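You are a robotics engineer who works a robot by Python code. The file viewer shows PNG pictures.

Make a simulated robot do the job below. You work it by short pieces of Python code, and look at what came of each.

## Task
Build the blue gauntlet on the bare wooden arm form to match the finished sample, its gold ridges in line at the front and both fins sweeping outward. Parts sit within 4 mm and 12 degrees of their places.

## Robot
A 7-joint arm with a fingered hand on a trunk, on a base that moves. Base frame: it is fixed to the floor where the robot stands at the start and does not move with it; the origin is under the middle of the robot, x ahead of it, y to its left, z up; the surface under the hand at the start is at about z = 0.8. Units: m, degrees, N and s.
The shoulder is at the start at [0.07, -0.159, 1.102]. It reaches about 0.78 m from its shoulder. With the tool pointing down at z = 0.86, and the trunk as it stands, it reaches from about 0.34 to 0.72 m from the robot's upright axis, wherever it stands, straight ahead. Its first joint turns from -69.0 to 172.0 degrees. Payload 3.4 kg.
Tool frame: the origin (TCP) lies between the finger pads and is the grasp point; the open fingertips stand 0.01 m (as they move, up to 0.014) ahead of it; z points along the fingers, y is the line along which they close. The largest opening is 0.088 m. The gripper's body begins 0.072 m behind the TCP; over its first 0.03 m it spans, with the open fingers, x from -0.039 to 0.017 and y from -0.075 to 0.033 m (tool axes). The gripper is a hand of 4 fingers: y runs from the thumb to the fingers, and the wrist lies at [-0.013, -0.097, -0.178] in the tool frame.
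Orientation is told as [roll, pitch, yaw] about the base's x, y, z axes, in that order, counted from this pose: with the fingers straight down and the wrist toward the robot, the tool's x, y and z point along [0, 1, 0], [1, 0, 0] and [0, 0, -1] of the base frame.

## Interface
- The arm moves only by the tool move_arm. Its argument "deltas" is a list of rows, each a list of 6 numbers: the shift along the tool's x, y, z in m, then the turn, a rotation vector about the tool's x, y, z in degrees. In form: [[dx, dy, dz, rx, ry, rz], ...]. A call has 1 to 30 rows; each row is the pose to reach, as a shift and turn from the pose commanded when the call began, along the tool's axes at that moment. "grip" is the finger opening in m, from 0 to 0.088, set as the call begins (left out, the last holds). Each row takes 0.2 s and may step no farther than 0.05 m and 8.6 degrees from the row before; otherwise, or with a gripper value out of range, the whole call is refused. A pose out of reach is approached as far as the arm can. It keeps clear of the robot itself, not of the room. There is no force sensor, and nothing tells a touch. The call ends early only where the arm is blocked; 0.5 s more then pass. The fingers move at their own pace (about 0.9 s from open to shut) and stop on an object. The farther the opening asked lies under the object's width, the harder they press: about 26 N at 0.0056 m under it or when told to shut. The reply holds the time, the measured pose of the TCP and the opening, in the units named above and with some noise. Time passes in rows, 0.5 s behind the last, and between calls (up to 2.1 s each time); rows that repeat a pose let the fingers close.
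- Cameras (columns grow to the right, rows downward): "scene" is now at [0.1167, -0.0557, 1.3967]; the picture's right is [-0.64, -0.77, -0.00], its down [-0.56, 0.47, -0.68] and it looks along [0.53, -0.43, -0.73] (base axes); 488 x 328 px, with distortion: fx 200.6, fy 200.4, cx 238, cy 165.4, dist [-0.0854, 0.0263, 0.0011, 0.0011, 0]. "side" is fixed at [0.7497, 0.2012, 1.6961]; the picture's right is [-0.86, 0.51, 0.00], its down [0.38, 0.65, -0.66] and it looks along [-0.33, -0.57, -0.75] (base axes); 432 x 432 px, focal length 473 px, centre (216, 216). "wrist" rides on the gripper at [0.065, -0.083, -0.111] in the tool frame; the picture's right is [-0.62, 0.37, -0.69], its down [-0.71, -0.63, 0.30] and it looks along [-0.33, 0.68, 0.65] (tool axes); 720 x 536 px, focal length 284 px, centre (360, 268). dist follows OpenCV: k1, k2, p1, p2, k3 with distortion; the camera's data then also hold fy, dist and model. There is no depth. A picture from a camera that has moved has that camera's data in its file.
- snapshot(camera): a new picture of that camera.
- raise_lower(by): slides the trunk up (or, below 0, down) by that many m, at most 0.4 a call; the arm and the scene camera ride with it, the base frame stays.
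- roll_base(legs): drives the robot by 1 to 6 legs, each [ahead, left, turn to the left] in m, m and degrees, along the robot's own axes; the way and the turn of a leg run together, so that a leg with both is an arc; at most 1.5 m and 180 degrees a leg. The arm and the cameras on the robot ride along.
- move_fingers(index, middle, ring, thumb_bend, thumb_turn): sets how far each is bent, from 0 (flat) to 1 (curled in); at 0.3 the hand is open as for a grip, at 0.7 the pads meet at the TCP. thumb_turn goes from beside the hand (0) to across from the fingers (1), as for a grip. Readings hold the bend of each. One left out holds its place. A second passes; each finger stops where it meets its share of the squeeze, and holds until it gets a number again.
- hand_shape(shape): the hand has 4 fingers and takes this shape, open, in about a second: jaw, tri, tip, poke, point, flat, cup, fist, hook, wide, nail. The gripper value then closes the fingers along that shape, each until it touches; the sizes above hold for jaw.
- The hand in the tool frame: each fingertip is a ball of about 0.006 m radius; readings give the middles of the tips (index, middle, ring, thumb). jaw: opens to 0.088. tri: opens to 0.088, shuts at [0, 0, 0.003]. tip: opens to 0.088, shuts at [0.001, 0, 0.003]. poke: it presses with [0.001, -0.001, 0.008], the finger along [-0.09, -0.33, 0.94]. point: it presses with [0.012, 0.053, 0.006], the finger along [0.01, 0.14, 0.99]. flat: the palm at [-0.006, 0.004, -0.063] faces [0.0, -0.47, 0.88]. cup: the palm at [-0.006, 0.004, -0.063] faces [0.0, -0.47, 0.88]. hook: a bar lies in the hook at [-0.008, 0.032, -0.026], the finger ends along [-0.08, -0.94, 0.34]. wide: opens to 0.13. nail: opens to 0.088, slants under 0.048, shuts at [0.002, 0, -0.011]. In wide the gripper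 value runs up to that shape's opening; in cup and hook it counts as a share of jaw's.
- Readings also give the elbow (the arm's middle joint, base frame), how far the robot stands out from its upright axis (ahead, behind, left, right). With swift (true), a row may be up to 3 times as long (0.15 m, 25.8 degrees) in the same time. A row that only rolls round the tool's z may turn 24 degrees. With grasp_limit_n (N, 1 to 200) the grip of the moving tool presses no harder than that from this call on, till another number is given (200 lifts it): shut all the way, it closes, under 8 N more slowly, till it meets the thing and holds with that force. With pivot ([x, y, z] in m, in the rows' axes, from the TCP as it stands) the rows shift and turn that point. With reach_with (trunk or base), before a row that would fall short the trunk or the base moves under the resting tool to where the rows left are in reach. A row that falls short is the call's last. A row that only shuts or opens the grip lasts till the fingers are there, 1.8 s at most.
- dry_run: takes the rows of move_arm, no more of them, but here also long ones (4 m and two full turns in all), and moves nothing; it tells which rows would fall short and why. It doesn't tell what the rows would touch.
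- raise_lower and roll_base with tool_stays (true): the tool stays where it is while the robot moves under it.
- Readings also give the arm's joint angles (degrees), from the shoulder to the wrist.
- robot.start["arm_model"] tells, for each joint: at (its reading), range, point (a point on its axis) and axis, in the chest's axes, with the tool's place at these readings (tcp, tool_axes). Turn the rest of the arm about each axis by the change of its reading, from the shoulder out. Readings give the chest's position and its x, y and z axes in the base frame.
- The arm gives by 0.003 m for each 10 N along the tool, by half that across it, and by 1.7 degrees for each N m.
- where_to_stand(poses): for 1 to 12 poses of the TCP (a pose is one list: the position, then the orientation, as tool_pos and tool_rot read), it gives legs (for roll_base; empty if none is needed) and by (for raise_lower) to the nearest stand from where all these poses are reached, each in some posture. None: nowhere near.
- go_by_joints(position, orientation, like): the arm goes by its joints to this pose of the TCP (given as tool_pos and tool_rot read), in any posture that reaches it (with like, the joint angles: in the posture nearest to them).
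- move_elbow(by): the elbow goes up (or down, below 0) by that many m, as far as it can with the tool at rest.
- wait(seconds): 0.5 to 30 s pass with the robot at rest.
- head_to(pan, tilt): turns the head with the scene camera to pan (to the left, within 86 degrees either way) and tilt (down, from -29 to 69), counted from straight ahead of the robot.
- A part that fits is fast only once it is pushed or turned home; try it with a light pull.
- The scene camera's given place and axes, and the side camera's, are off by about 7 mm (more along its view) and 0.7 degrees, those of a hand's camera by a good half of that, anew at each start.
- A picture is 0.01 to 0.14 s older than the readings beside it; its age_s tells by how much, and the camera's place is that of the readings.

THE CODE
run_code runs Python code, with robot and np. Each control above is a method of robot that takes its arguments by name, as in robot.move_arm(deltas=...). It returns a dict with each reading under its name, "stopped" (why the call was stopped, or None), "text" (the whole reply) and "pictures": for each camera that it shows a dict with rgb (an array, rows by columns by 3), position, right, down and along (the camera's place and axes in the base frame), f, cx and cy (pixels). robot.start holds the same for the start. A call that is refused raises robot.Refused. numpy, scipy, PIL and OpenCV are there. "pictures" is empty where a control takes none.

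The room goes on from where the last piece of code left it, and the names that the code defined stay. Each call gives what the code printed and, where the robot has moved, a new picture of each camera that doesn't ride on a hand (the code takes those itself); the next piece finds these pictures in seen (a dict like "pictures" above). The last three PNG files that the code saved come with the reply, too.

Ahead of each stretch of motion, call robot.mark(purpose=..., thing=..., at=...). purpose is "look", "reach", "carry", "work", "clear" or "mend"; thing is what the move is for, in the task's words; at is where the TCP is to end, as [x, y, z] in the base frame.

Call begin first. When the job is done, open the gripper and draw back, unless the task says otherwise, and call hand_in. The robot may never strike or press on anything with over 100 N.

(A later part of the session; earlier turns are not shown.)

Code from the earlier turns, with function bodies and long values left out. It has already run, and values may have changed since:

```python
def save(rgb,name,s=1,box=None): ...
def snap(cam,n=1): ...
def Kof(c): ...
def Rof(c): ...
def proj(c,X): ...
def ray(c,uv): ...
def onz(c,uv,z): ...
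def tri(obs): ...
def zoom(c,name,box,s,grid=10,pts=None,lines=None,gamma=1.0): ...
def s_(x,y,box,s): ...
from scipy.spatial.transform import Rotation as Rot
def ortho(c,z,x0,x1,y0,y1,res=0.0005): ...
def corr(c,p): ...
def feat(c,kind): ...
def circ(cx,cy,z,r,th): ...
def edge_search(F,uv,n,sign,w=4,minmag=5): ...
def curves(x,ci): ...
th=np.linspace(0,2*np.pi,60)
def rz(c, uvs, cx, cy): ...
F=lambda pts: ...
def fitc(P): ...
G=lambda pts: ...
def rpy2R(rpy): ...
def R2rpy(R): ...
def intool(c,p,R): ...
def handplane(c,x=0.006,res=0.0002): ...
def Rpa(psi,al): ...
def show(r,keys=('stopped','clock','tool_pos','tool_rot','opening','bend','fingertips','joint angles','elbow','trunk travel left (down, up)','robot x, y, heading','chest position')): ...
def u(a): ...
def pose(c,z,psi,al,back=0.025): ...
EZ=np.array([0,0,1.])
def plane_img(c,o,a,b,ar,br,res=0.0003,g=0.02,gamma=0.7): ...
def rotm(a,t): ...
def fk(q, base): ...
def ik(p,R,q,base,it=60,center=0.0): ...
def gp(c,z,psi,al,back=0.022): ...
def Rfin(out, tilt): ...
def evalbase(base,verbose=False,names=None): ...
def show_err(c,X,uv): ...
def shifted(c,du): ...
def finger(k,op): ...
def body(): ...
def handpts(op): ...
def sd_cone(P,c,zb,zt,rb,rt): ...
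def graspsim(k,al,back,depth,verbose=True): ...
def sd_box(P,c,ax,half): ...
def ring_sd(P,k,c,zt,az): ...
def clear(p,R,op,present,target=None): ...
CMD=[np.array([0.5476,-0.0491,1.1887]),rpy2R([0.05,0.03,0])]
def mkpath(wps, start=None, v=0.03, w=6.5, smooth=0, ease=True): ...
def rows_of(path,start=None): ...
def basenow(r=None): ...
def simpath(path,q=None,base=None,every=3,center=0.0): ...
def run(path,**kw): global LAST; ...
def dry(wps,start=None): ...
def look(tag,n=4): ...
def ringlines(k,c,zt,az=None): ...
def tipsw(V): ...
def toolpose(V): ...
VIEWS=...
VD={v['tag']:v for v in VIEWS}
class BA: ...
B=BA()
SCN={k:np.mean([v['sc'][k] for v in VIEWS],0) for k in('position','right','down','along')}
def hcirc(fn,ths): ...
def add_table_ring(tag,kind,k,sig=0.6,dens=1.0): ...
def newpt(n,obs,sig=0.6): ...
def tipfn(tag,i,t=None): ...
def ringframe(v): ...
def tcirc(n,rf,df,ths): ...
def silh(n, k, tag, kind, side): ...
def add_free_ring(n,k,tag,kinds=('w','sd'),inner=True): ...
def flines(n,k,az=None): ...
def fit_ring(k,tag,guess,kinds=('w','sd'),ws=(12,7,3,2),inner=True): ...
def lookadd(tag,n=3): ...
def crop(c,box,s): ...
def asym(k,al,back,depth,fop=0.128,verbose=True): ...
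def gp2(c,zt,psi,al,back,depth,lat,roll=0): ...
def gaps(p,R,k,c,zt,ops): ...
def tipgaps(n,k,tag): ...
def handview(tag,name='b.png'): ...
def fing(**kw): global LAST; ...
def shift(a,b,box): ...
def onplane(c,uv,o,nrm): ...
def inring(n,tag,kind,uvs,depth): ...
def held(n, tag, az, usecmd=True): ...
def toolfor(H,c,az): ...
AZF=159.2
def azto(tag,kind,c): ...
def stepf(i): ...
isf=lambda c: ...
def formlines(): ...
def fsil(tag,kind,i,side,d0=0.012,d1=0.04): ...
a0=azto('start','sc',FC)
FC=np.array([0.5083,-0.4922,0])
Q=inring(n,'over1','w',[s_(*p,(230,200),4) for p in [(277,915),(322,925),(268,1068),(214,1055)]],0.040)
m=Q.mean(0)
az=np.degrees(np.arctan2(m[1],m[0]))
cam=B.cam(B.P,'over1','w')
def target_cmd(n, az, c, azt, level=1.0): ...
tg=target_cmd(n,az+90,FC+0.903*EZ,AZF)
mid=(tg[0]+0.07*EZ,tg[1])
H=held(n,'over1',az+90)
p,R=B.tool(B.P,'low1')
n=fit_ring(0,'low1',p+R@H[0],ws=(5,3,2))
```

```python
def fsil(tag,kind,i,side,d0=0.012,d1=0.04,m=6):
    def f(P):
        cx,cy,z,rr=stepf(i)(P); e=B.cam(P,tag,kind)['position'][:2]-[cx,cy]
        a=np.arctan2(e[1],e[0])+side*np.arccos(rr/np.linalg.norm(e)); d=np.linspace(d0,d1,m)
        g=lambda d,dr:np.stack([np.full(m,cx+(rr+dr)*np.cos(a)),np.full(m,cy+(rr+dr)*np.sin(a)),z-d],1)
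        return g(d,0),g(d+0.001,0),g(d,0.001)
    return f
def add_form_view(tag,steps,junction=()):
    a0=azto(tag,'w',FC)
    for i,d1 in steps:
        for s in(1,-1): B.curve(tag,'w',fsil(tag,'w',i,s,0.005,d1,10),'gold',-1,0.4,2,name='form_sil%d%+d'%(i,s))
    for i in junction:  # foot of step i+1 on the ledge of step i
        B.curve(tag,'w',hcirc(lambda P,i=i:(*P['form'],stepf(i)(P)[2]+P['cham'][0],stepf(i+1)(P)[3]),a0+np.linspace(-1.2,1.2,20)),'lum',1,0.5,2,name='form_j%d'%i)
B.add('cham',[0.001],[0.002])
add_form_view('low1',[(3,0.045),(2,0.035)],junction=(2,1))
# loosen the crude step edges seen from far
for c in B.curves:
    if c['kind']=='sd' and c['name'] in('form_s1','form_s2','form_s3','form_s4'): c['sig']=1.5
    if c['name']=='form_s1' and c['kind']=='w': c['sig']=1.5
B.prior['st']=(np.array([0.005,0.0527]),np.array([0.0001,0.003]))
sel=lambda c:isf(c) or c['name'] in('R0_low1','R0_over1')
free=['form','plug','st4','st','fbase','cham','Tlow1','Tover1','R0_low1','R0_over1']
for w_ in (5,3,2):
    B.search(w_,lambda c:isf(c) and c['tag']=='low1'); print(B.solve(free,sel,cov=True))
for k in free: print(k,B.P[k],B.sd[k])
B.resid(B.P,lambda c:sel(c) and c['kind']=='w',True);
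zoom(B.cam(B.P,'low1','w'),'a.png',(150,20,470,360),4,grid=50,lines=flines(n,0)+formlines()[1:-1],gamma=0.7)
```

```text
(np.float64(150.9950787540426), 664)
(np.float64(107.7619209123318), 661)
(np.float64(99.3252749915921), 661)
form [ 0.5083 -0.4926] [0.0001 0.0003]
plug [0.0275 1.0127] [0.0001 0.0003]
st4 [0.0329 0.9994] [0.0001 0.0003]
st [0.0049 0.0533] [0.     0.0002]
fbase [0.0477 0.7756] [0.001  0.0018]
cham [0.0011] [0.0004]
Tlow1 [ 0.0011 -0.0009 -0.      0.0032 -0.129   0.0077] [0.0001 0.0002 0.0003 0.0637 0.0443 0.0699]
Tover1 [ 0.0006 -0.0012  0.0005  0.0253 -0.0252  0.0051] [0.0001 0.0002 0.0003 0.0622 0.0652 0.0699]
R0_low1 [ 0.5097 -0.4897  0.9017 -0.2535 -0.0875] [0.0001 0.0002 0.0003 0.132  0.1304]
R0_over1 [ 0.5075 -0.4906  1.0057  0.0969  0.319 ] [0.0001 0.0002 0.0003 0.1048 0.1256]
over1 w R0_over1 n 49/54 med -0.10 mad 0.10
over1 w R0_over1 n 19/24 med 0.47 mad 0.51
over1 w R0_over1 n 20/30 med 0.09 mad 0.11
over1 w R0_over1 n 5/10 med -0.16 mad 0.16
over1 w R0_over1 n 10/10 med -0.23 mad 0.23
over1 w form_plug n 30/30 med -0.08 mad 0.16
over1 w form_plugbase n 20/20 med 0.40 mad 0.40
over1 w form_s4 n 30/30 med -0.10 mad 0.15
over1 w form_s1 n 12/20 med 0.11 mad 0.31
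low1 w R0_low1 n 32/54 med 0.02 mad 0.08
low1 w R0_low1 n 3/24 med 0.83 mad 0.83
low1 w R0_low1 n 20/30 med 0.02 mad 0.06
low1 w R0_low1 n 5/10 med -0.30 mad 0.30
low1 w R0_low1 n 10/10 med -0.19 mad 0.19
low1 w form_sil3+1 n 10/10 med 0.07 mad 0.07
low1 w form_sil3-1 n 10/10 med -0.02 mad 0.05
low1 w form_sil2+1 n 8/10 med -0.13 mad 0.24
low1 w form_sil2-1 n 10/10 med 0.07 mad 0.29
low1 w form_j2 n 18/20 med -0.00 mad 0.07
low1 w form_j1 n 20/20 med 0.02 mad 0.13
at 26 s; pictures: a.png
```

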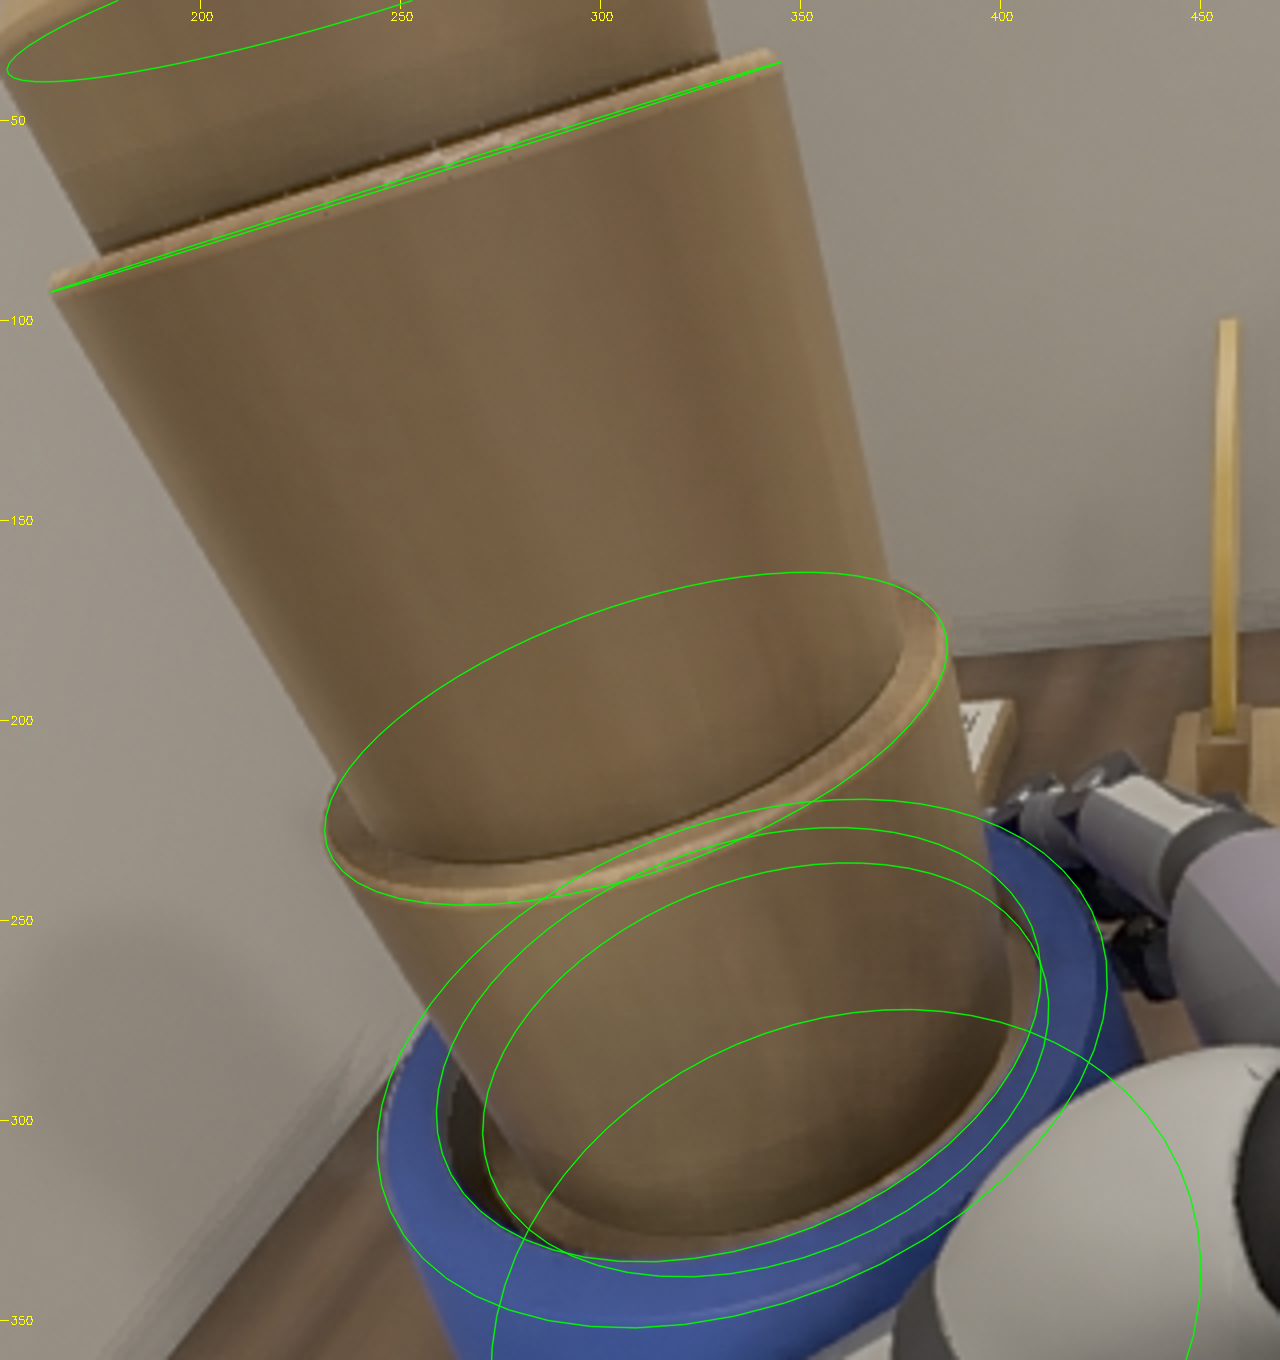

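```python
FC=np.array([*B.P['form'],0])
def refit(k,tag,guess,steps,junction,extra=()):
    n=fit_ring(k,tag,guess,ws=(5,3,2)); add_form_view(tag,steps,junction)
    sel=lambda c:c['tag']==tag and (isf(c) or c['name']==n)
    for w_ in (6,3,2):
        B.search(w_,lambda c:isf(c) and c['tag']==tag); B.search(2,lambda c:c['name']==n); cost=B.solve(['T'+tag,n],sel)
    print(cost,'ring',B.P[n],'off mm',np.round((B.P[n][:2]-B.P['form'])*1000,1),'T',B.P['T'+tag]); return n
d=FC[:2]-B.P['R0_low1'][:2]
r=run([(CMD[0]+np.r_[d,-0.002],CMD[1])])
V=lookadd('low1b'); p,R=B.tool(B.P,'low1b')
n=refit(0,'low1b',p+R@H[0],[(3,0.045),(2,0.035)],(2,1))
zoom(B.cam(B.P,'low1b','w'),'a.png',(150,20,470,360),4,grid=50,lines=flines(n,0)+formlines()[1:-1],gamma=0.7)
```

```text
stopped None t 26.2 pos [0.504, -0.4676, 0.8829] err mm [-1.6  1.7  2.3] deg [-0.01  0.25  0.01] open 0.0973 
 q [81.3, 77.8, 73.5, 106.8, 14.7, 85.7, 7.6] elbow [0.1553, -0.4257, 1.0817] chest [0.0002, -0.0025, 1.1022]
R0_low1b [ 0.5086 -0.4925  0.9003 -0.3366  0.0656] sd [0.0002 0.0003 0.0004 0.1344 0.1398] cost (np.float64(20.12082854840278), 145) 
 in tool [0.0222 0.0205 0.0028] axis in tool [ 0.8775 -0.0511 -0.4769] T [ 0.0012 -0.0011  0.0006 -0.0179 -0.0169  0.0096]
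(np.float64(32.15825748907175), 219) ring [ 0.5083 -0.4928  0.9    -0.3006  0.0201] off mm [-0.  -0.2] T [ 0.0009 -0.0013  0.0004 -0.0021 -0.0651  0.0068]
at 26 s; pictures: scene, side, a.png
```

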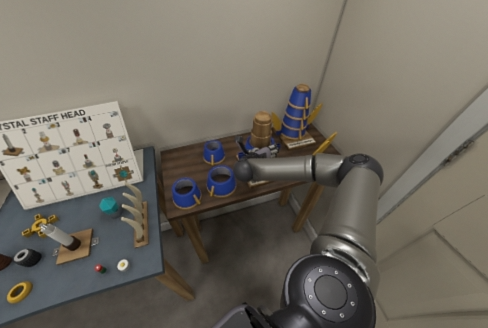

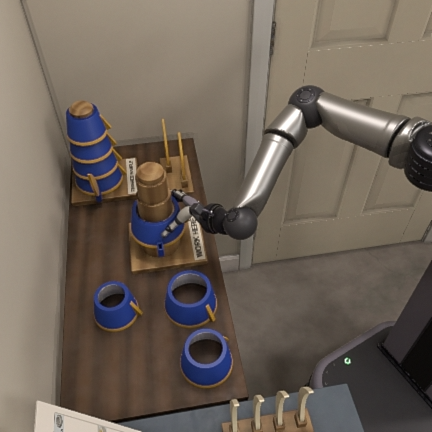

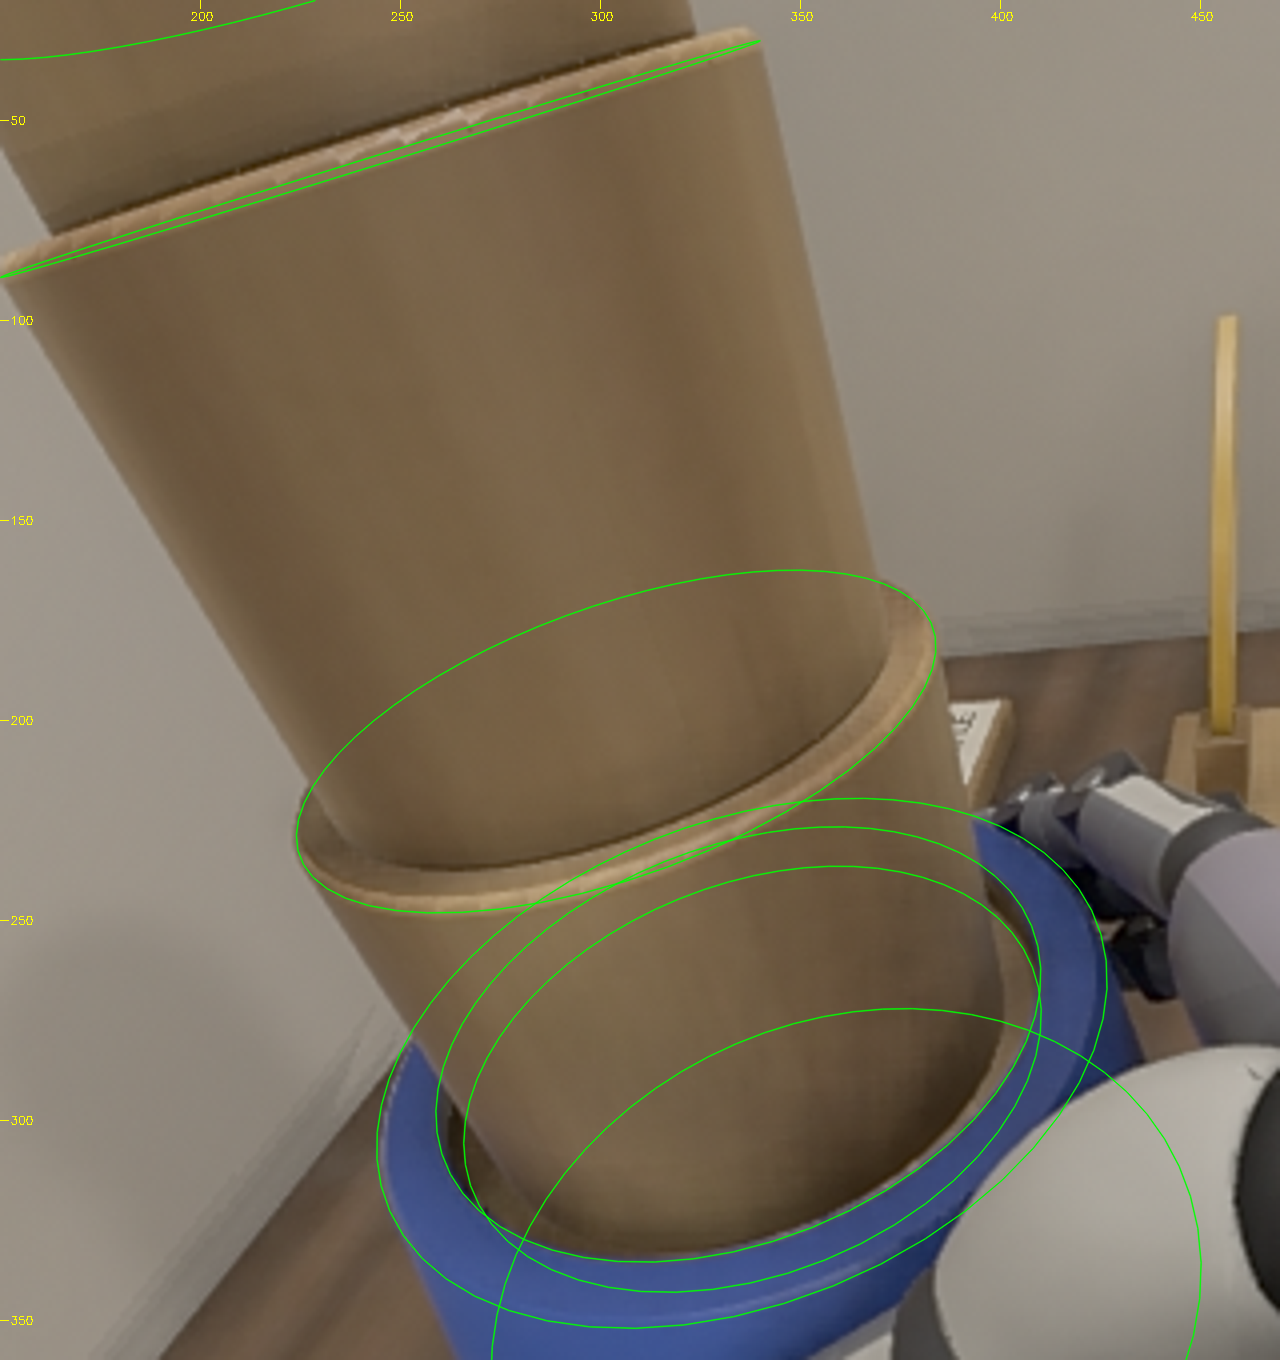

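```python
def ring_in_tool(n,tag):
    p,R=B.tool(B.P,tag); c,Rr=ringframe(B.P[n]); return R.T@(c-p),R.T@Rr[:,2]
h0=ring_in_tool(n,'low1b'); z0=B.P[n][2]
r=run(mkpath([(CMD[0]-0.013*EZ,CMD[1])],v=0.006))
V=lookadd('low1c',2); p,R=B.tool(B.P,'low1c')
n=fit_ring(0,'low1c',p+R@h0[0],ws=(6,3,2)); h1=ring_in_tool(n,'low1c')
if np.linalg.norm(h1[0]-h0[0])<0.0012 and np.linalg.norm(h1[1]-h0[1])<0.02:
    dz=B.P[n][2]-0.8435+0.0015
    r=run(mkpath([(CMD[0]-dz*EZ+np.array([-0.0005,-0.0007,0]),CMD[1])],v=0.011))
    V=lookadd('seat1'); p,R=B.tool(B.P,'seat1')
    n=refit(0,'seat1',p+R@h0[0],[(2,0.045),(1,0.035)],(1,)); print(ring_in_tool(n,'seat1'))
tag=VIEWS[-1]['tag']
zoom(B.cam(B.P,tag,'w'),'a.png',(150,60,520,520),3,grid=50,lines=flines(n,0)+formlines()[:3],gamma=0.7)
zoom(B.cam(B.P,tag,'sd'),'b.png',(60,140,230,290),7,gamma=0.8)
```

```text
stopped None t 27.2 pos [0.505, -0.4664, 0.8694] err mm [-0.6  2.9  1.8] deg [-0.01  0.25  0.01] open 0.0973 
 q [80.2, 76.6, 72.5, 105.5, 14.1, 85.1, 9.5] elbow [0.1583, -0.4258, 1.0784] chest [0.0003, -0.0024, 1.1022]
R0_low1c [ 0.509  -0.4921  0.8876 -0.2909  0.3027] sd [0.0002 0.0004 0.0004 0.1428 0.1395] cost (np.float64(26.94295666861743), 143) 
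 in tool [0.0224 0.0204 0.0027] axis in tool [ 0.8788 -0.0511 -0.4744] T [ 0.0006 -0.0013  0.0009 -0.0062 -0.015   0.0039]
stopped None t 28.9 pos [0.5034, -0.4673, 0.8266] err mm [-1.7  2.7  4.6] deg [-0.18 -0.12  0.09] open 0.0973 
 q [76.1, 72.5, 69.3, 100.1, 11.8, 82.4, 16.4] elbow [0.1741, -0.4167, 1.0654] chest [-0.0019, -0.0005, 1.1018]
R0_seat1 [ 0.5089 -0.493   0.8467 -0.6297 -0.245 ] sd [0.0002 0.0004 0.0005 0.157  0.1422] cost (np.float64(20.760172405172433), 134) 
 in tool [0.0247 0.0201 0.0024] axis in tool [ 0.8768 -0.0513 -0.478 ] T [ 0.0013 -0.001   0.0003 -0.0137 -0.0026  0.0096]
(np.float64(32.37996264464972), 191) ring [ 0.5086 -0.4933  0.8467 -0.5627 -0.3098] off mm [ 0.3 -0.7] T [ 0.001  -0.0012  0.0006 -0.0412 -0.0736  0.0071]
(array([0.0245, 0.0203, 0.0027]), array([ 0.8773, -0.0499, -0.4774]))
at 29 s; pictures: scene, side, a.png, b.png
```

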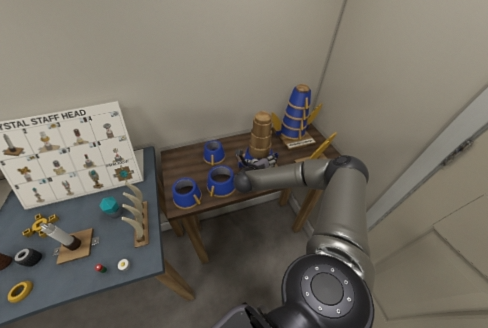

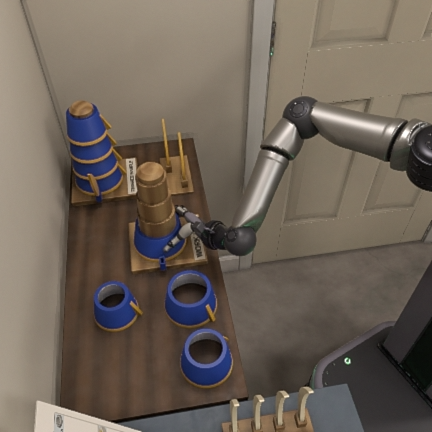

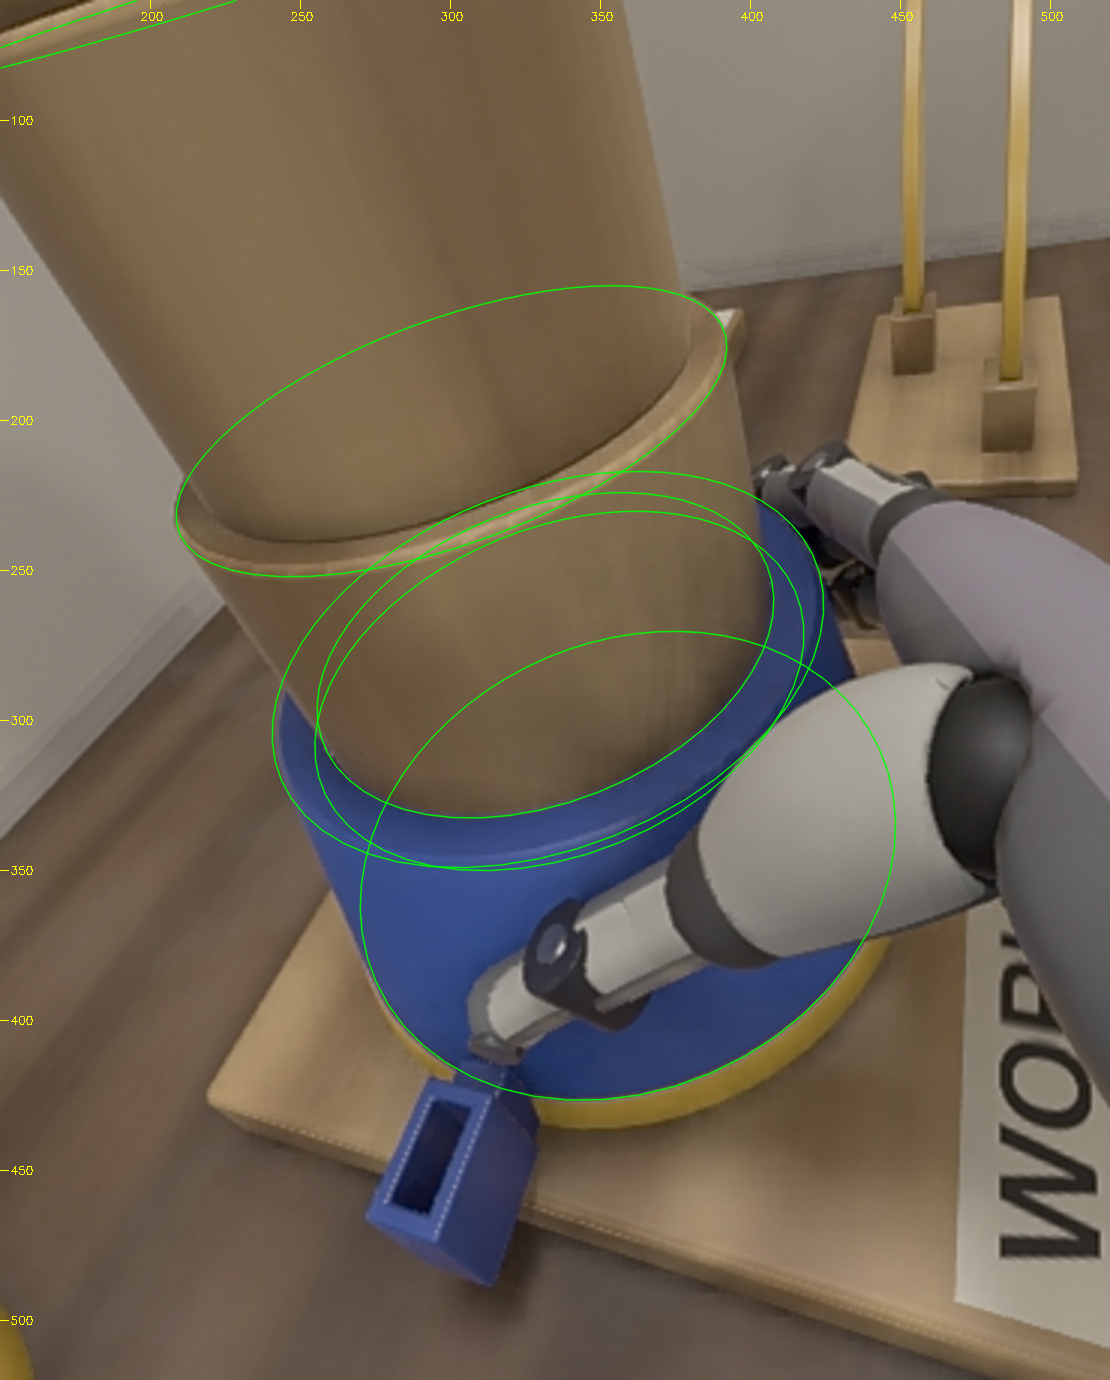

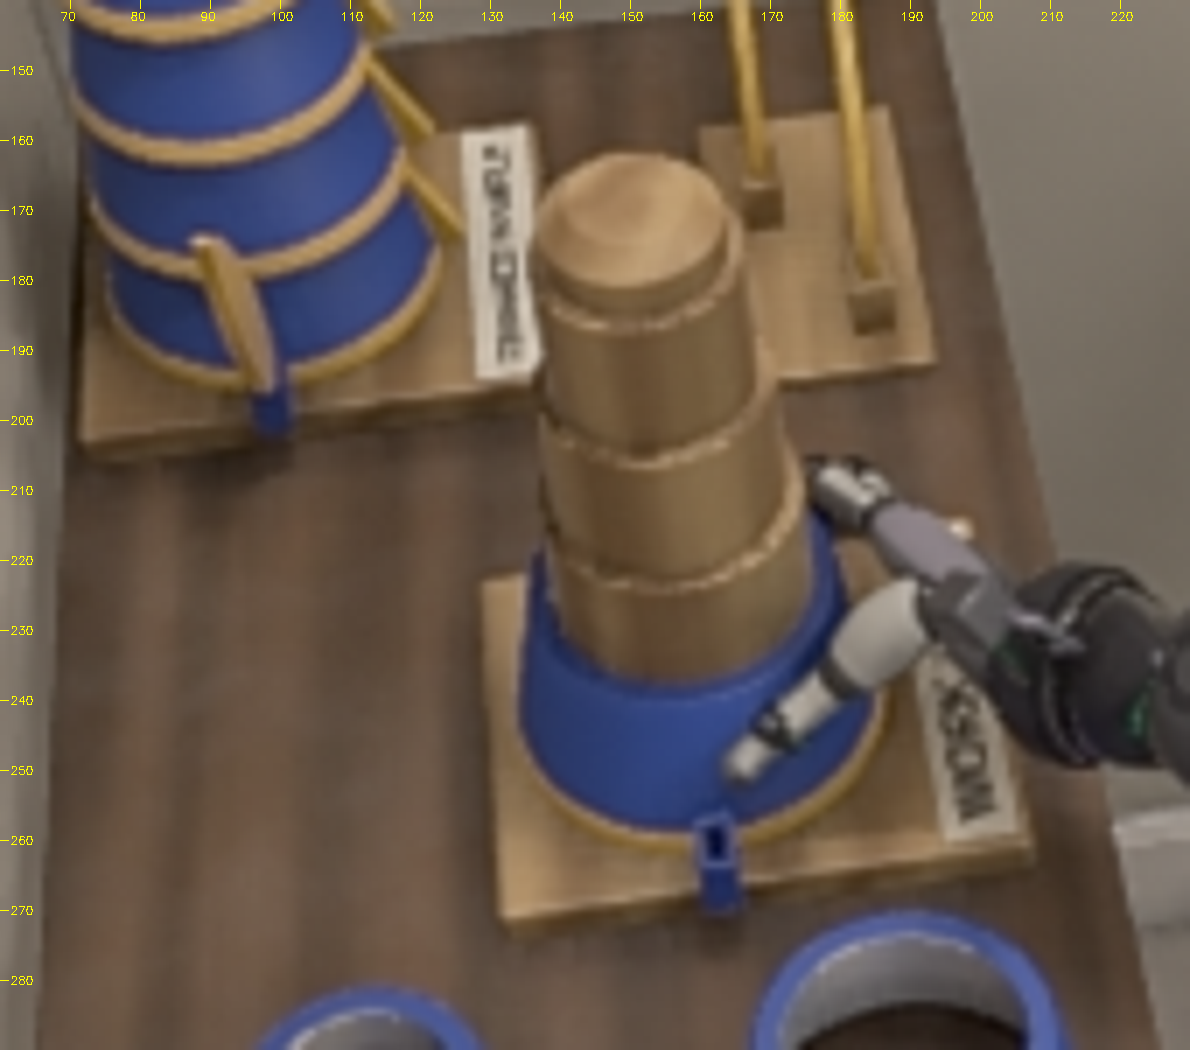

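```python
B.add('smp',[0.5556,-0.7714,1.006,0.0533]); B.prior['smp']=(np.array([0.5556,-0.7714,1.006,0.0533]),np.array([0.02,0.02,0.02,0.003]))
def sring(k,what):
    def f(P):
        x_,y_,z4,pt=P['smp']; zt=z4-(3-k)*pt; s=P['shape']
        return (x_,y_,zt-s[3],s[2]-k*s[4]) if what=='band' else (x_,y_,zt,s[0]-k*s[4])
    return f
def ssil(tag,kind,k,side):
    def f(P):
        x_,y_,zt,r0=sring(k,'top')(P); c=np.array([x_,y_,zt]); e=B.cam(P,tag,kind)['position']-c; sl=(P['shape'][2]-P['shape'][0])/P['shape'][3]
        a=np.arctan2(e[1],e[0])+side*np.arccos(np.clip((r0-sl*e[2])/np.hypot(e[0],e[1]),-1,1))
        d=np.linspace(0.008,0.05,6); g=lambda d,dr:c+np.stack([(r0+sl*d+dr)*np.cos(a),(r0+sl*d+dr)*np.sin(a),-d],1)
        return g(d,0),g(d+0.001,0),g(d,0.001)
    return f
for tag,kind,ks in [('start','sd',range(4)),('grip1','sc',range(4)),('over1','w',[3])]:
    a0=azto(tag,kind,B.P['smp'])
    for k in ks: B.curve(tag,kind,hcirc(sring(k,'band'),a0+np.linspace(-1.1,1.1,14)),'blue',-1,0.4,5,name='smp_b%d'%k)
    for s in(1,-1): B.curve(tag,kind,ssil(tag,kind,3,s),'blue',-1,0.4,5,name='smp_sil')
a0=azto('over1','w',B.P['smp'])
B.curve('over1','w',hcirc(lambda P:(*P['smp'][:2],P['splug'][0],P['plug'][0]),a0+np.linspace(-1.0,1.0,14)),'lum',-1,0.4,3,name='smp_plug'); B.add('splug',[1.0127])
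iss=lambda c:c['name'].startswith('smp_')
for w_ in (3,2,1.5):
    B.search(w_,iss); print(B.solve(['smp','splug'],iss,cov=True))
print(B.P['smp'],B.P['splug'],B.sd); B.resid(B.P,iss,True)
L=[circ(*sring(k,'band')(B.P),th) for k in range(4)]+[circ(*sring(3,'top')(B.P),th),circ(*B.P['smp'][:2],B.P['splug'][0],0.0275,th)]
zoom(B.cam(B.P,'over1','w'),'a.png',(260,115,380,245),8,lines=L,gamma=0.8)
zoom(B.cam(B.P,'start','sd'),'b.png',(55,85,145,215),8,lines=L,gamma=0.8)
```

```text
(np.float64(86.48234165375774), 176)
(np.float64(57.485244633863275), 174)
(np.float64(27.026998703063793), 172)
[ 0.5567 -0.7739  1.0056  0.0524] [1.0126] {'smp': array([0.0001, 0.0004, 0.0003, 0.0001]), 'splug': array([0.0002])}
start sd smp_b0 n 13/14 med -0.13 mad 0.13
start sd smp_b1 n 13/14 med -0.09 mad 0.10
start sd smp_b2 n 14/14 med -0.02 mad 0.06
start sd smp_b3 n 14/14 med 0.03 mad 0.05
start sd smp_sil n 6/6 med 0.02 mad 0.19
start sd smp_sil n 6/6 med 0.14 mad 0.14
grip1 sc smp_b0 n 14/14 med -0.02 mad 0.05
grip1 sc smp_b1 n 13/14 med 0.28 mad 0.28
grip1 sc smp_b2 n 13/14 med 0.34 mad 0.34
grip1 sc smp_b3 n 12/14 med 0.42 mad 0.42
grip1 sc smp_sil n 6/6 med -0.20 mad 0.20
grip1 sc smp_sil n 6/6 med 0.04 mad 0.04
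over1 w smp_b3 n 14/14 med -0.18 mad 0.18
over1 w smp_sil n 4/6 med 0.16 mad 0.22
over1 w smp_sil n 6/6 med -0.05 mad 0.05
over1 w smp_plug n 14/14 med -0.02 mad 0.07
at 29 s; pictures: a.png, b.png
```

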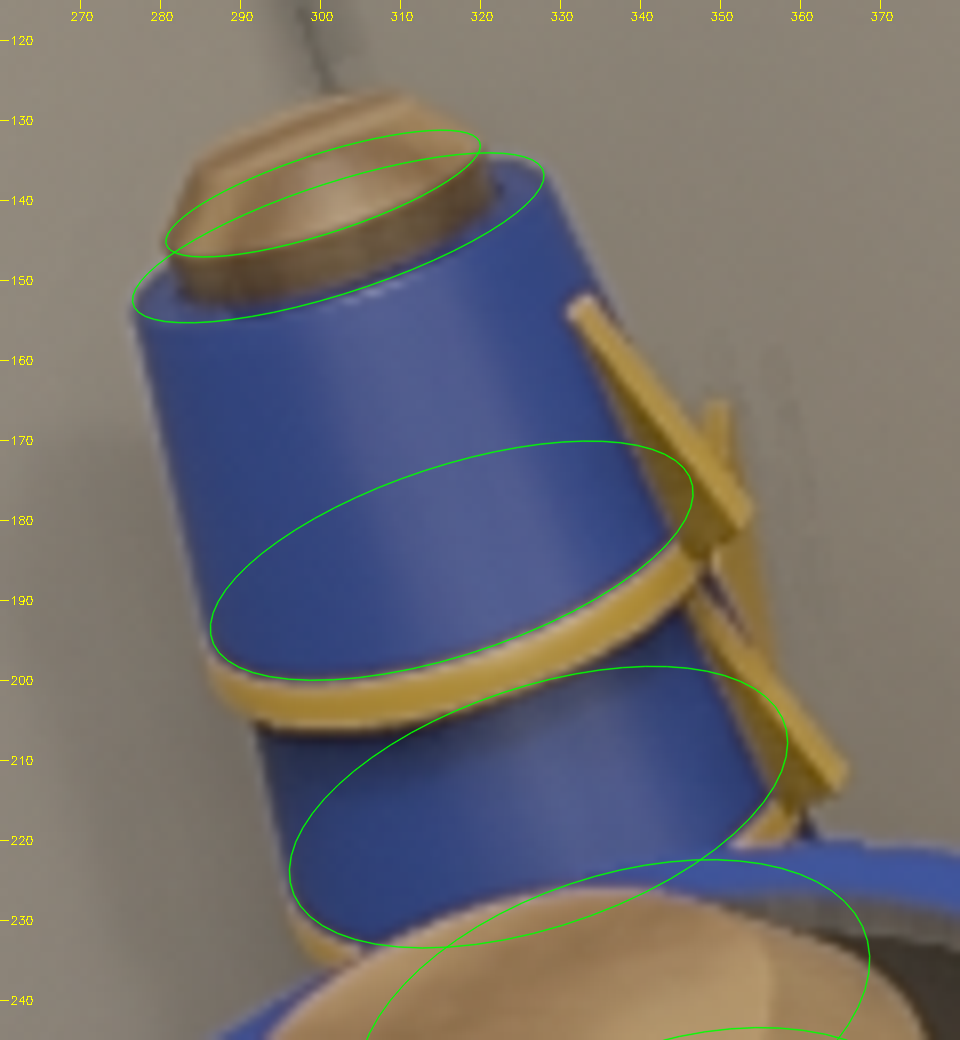

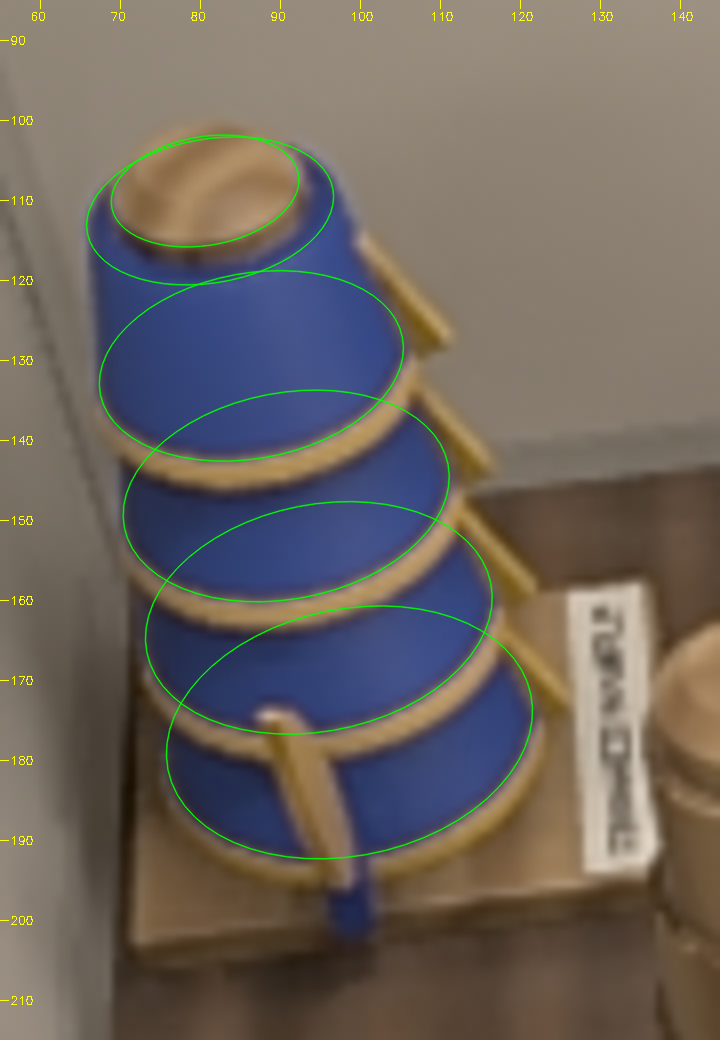

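```python
for k,fops in [(1,(0.128,0.115,0.10))]:
    for fop in fops:
        for al in (15,25):
            for back in (0.004,0.008,0.012): print(fop,end=' '); asym(k,al,back,0.02,fop)
cam=B.cam(B.P,'seat1','w')
Q=inring(n,'seat1','w',[s_(*p,(150,60),3) for p in [(435,1098),(472,1106),(427,1215),(387,1203)]],0.040); m=Q.mean(0); print('ridge az',np.degrees(np.arctan2(m[1],m[0]))+90)
for a_,b_ in [((210,1098),(1000,1352)),((957,1300),(970,925))]:
    d=onz(cam,s_(*b_,(150,60),3),0.7755)-onz(cam,s_(*a_,(150,60),3),0.7755); print('plate edge',np.degrees(np.arctan2(d[1],d[0])))
```

```text
0.128 k1 al15 back0.004 dep0.020 lat0.0163  i 0.0004 z-12 t2.5 a18 | m -0.0001 z-27 t3.0 a15 | r 0.0000 z-40 t3.0 a19 | t 0.0730 z-20 t2.6 a17 | palm 0.012 form 0.021
0.128 k1 al15 back0.008 dep0.020 lat0.0178  i 0.0004 z-13 t2.9 a15 | m -0.0002 z-27 t3.0 a16 | r 0.0004 z-40 t3.0 a21 | t 0.0695 z-22 t2.9 a17 | palm 0.015 form 0.025
0.128 k1 al15 back0.012 dep0.020 lat0.0195  i 0.0003 z-14 t3.0 a17 | m -0.0001 z-27 t3.0 a19 | r 0.0008 z-40 t3.0 a24 | t 0.0655 z-23 t3.0 a19 | palm 0.019 form 0.029
0.128 k1 al25 back0.004 dep0.020 lat0.0165  i -0.0000 z-9 t2.5 a15 | m 0.0003 z-24 t3.0 a14 | r 0.0017 z-37 t3.0 a20 | t 0.0725 z-21 t2.7 a17 | palm 0.011 form 0.015
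0.128 k1 al25 back0.008 dep0.020 lat0.0180  i -0.0000 z-10 t2.8 a13 | m 0.0003 z-24 t3.0 a15 | r 0.0022 z-37 t3.0 a22 | t 0.0690 z-23 t3.0 a18 | palm 0.015 form 0.019
0.128 k1 al25 back0.012 dep0.020 lat0.0195  i -0.0000 z-12 t3.0 a15 | m 0.0006 z-24 t3.0 a19 | r 0.0030 z-37 t3.0 a26 | t 0.0655 z-24 t3.0 a20 | palm 0.018 form 0.023
0.115 k1 al15 back0.004 dep0.020 lat0.0075  i 0.0010 z-13 t2.5 a23 | m 0.0003 z-28 t3.0 a20 | r -0.0002 z-41 t3.0 a25 | t 0.0940 z-17 t2.0 a19 | palm 0.012 form 0.021
0.115 k1 al15 back0.008 dep0.020 lat0.0090  i 0.0006 z-15 t2.9 a19 | m -0.0002 z-28 t3.0 a20 | r -0.0002 z-41 t3.0 a25 | t 0.0865 z-19 t2.5 a18 | palm 0.016 form 0.025
0.115 k1 al15 back0.012 dep0.020 lat0.0103  i 0.0005 z-15 t3.0 a18 | m -0.0001 z-28 t3.0 a21 | r 0.0003 z-41 t3.0 a25 | t 0.0820 z-21 t2.8 a19 | palm 0.020 form 0.029
0.115 k1 al25 back0.004 dep0.020 lat0.0085  i -0.0001 z-11 t2.5 a21 | m -0.0002 z-27 t3.0 a21 | r 0.0005 z-39 t3.0 a27 | t 0.0910 z-14 t2.0 a19 | palm 0.011 form 0.016
0.115 k1 al25 back0.008 dep0.020 lat0.0095  i -0.0000 z-13 t2.8 a18 | m -0.0000 z-27 t3.0 a21 | r 0.0011 z-39 t3.0 a27 | t 0.0855 z-18 t2.5 a18 | palm 0.015 form 0.020
0.115 k1 al25 back0.012 dep0.020 lat0.0108  i -0.0002 z-14 t3.0 a16 | m 0.0001 z-27 t3.0 a20 | r 0.0018 z-39 t3.0 a27 | t 0.0810 z-21 t2.8 a19 | palm 0.019 form 0.024
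0.1 k1 al15 back0.004 dep0.020 lat-0.0020  i 0.0018 z-15 t2.6 a26 | m 0.0009 z-30 t3.0 a24 | r -0.0002 z-42 t3.0 a29 | t 0.1190 z-14 t1.8 a21 | palm 0.014 form 0.023
0.1 k1 al15 back0.008 dep0.020 lat-0.0010  i 0.0015 z-16 t2.9 a23 | m 0.0006 z-30 t3.0 a25 | r -0.0001 z-42 t3.0 a29 | t 0.1110 z-16 t2.0 a21 | palm 0.018 form 0.027
0.1 k1 al15 back0.012 dep0.020 lat0.0003  i 0.0010 z-16 t3.0 a25 | m 0.0003 z-30 t3.0 a27 | r -0.0000 z-42 t3.0 a32 | t 0.1025 z-17 t2.1 a23 | palm 0.021 form 0.031
0.1 k1 al25 back0.004 dep0.020 lat-0.0007  i 0.0006 z-14 t2.6 a25 | m 0.0000 z-29 t3.0 a25 | r -0.0001 z-41 t3.0 a32 | t 0.1160 z-10 t1.8 a20 | palm 0.013 form 0.018
0.1 k1 al25 back0.008 dep0.020 lat0.0003  i 0.0001 z-16 t2.9 a23 | m -0.0002 z-29 t3.0 a26 | r 0.0002 z-41 t3.0 a32 | t 0.1080 z-13 t2.0 a20 | palm 0.017 form 0.021
0.1 k1 al25 back0.012 dep0.020 lat0.0013  i -0.0002 z-16 t3.0 a23 | m -0.0002 z-29 t3.0 a28 | r 0.0008 z-41 t3.0 a34 | t 0.1000 z-14 t2.2 a22 | palm 0.020 form 0.025
ridge az 159.05845062967023
plate edge 158.97069811463535
plate edge -111.233287305373
at 29 s; pictures: none, as the robot has not moved
```

```python
robot.mark(purpose='clear',thing='largest blue ring',at=[float(a) for a in CMD[0]])
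r=fing(thumb_bend=0.2)
V=lookadd('rel1'); 
n=refit(0,'rel1',B.P['R0_seat1'][:3],[(2,0.045),(1,0.035)],(1,)); tipgaps(n,0,'rel1')
zoom(B.cam(B.P,'rel1','w'),'a.png',(150,60,520,520),3,grid=50,lines=flines(n,0),gamma=0.7)
zoom(B.cam(B.P,'rel1','sd'),'b.png',(110,180,230,290),8,gamma=0.8)
```

```text
stopped None
clock 29.9
tool_pos [0.5029, -0.4687, 0.8233]
opening 0.1066
bend [0.14, 0.17, 0.13, 0.22, 1.0]
fingertips [[0.0057, 0.07, -0.0121], [-0.0089, 0.069, -0.0098], [-0.0227, 0.0697, -0.0138], [-0.0174, -0.049, -0.0014]]
R0_rel1 [ 0.5089 -0.4922  0.8525  4.2629 -5.5348] sd [0.0002 0.0004 0.0005 0.2963 0.1797] cost (np.float64(17.125140019590667), 109) 
 in tool [ 0.0329  0.0177 -0.0019] axis in tool [ 0.85    0.0653 -0.5228] T [ 0.0009 -0.0004  0.      0.0006 -0.      0.0054]
(np.float64(34.66012455991306), 182) ring [ 0.5086 -0.4923  0.853   4.88   -5.9674] off mm [0.2 0.3] T [ 0.0005 -0.001   0.0004 -0.0137 -0.0745  0.    ]
  depth 13.8 gap 4.7 az 222
  depth 27.4 gap 4.8 az 217
  depth 37.0 gap 9.9 az 210
  depth 48.2 gap 7.7 az 88
at 30 s; pictures: scene, side, a.png, b.png
```

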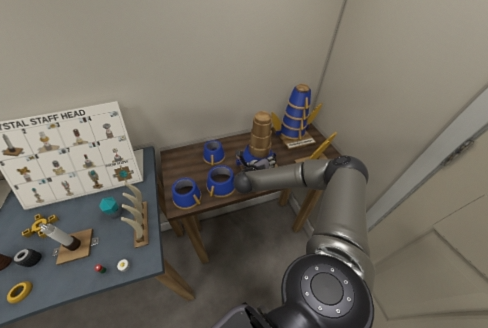

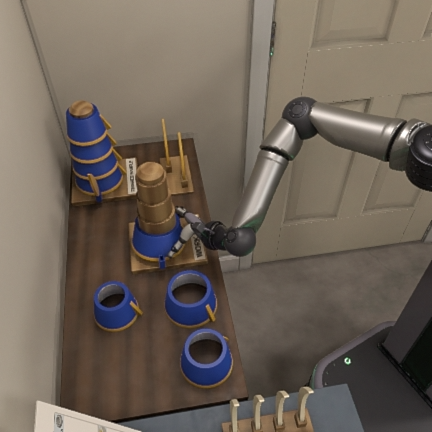

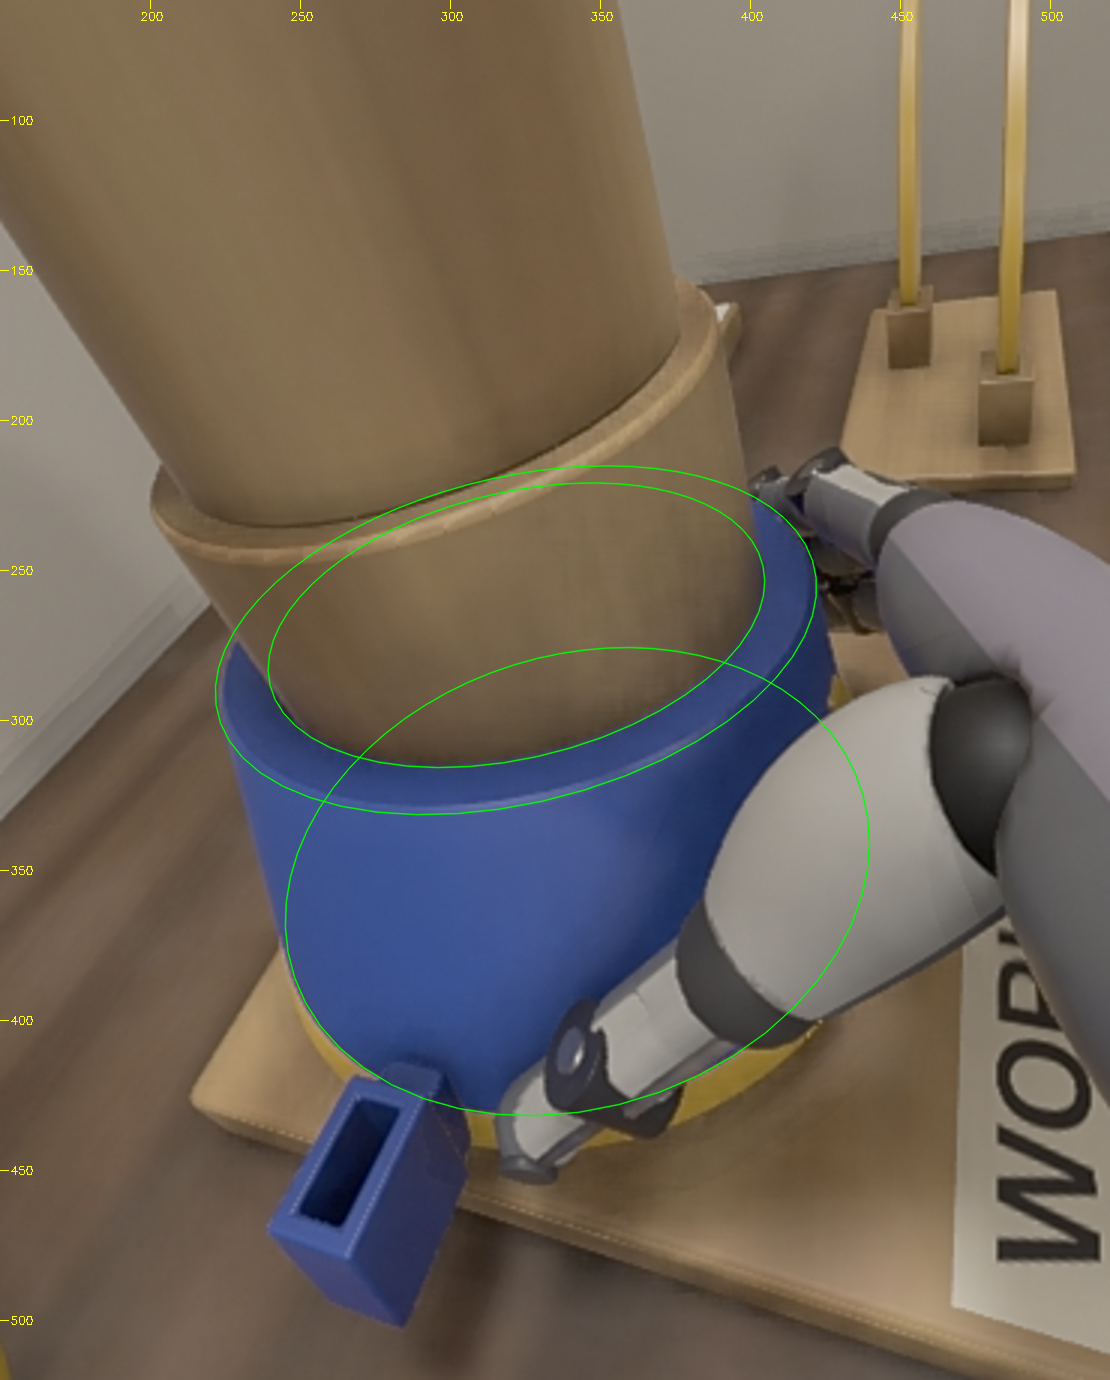

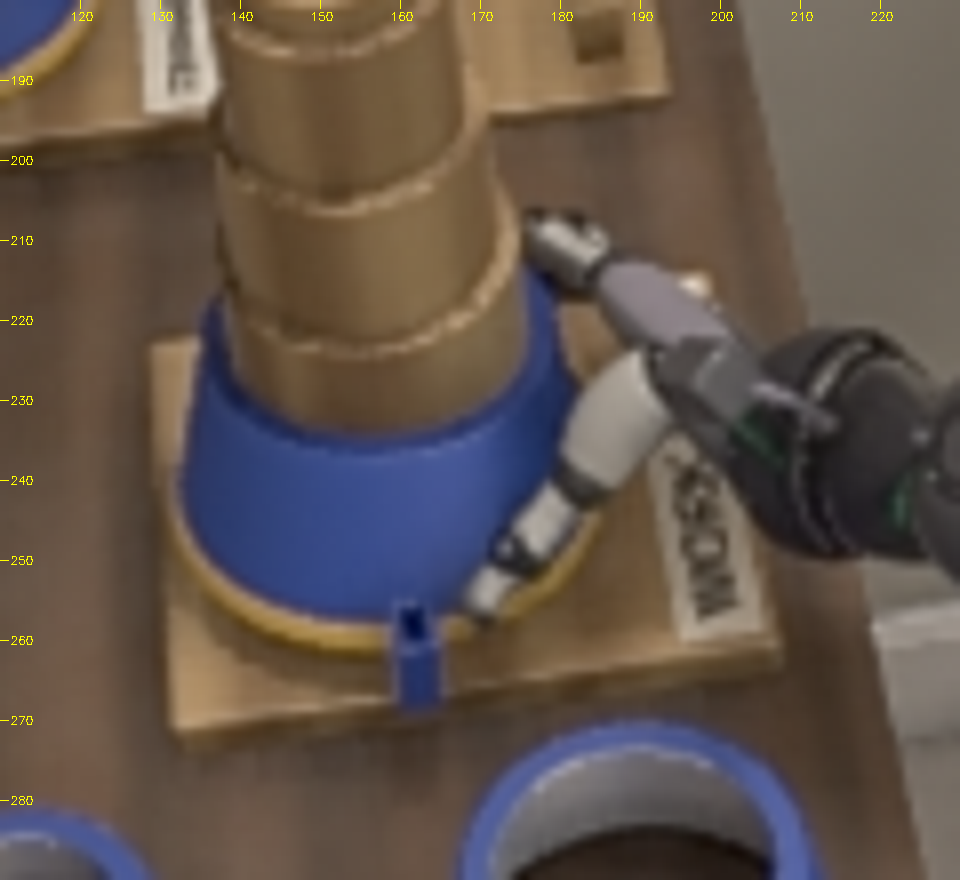

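```python
p0=CMD[0].copy()
tg=(p0+0.05*u(172)+0.012*EZ,CMD[1])
robot.mark(purpose='clear',thing='largest blue ring',at=[float(a) for a in tg[0]])
path=[(p0+0.002*u(210),CMD[1]),(p0+0.008*u(195),CMD[1]),(p0+0.019*u(182)+0.002*EZ,CMD[1]),(p0+0.035*u(175)+0.006*EZ,CMD[1]),tg]
r=run(path,grip=0.13); show(r,('shape','opening','bend','fingertips'))
V=lookadd('ret1'); 
n=fit_ring(0,'ret1',[FC[0],FC[1],0.848],ws=(10,6,3,2))
zoom(B.cam(B.P,'ret1','w'),'a.png',(100,60,520,520),3,grid=50,lines=flines(n,0),gamma=0.7)
zoom(B.cam(B.P,'ret1','sd'),'b.png',(110,180,230,290),8,lines=flines(n,0),gamma=0.8)
```

```text
stopped None t 31.5 pos [0.4536, -0.4614, 0.8352] err mm [-2.   1.6  1.2] deg [0.04 0.11 0.1 ] open 0.1296 
 q [76.8, 81.3, 67.3, 112.6, 8.5, 86.5, 17.4] elbow [0.1331, -0.4272, 1.0752] chest [-0.0009, -0.002, 1.1029]
shape wide
opening 0.1296
bend [0.13, 0.15, 0.12, 0.0, 1.0]
fingertips [[0.0051, 0.0708, -0.0118], [-0.0086, 0.0712, -0.0107], [-0.0223, 0.0718, -0.0143], [-0.0013, -0.0706, -0.0127]]
R0_ret1 [ 0.5094 -0.4908  0.8472 -0.4268 -0.3731] sd [0.0002 0.0004 0.0005 0.1649 0.1467] cost (np.float64(29.879244512399616), 139) 
 in tool [0.0385 0.0026 0.0472] axis in tool [ 0.8744 -0.0498 -0.4826] T [ 0.0022 -0.0015  0.0005 -0.013  -0.0235 -0.0065]
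at 31 s; pictures: scene, side, a.png, b.png
```

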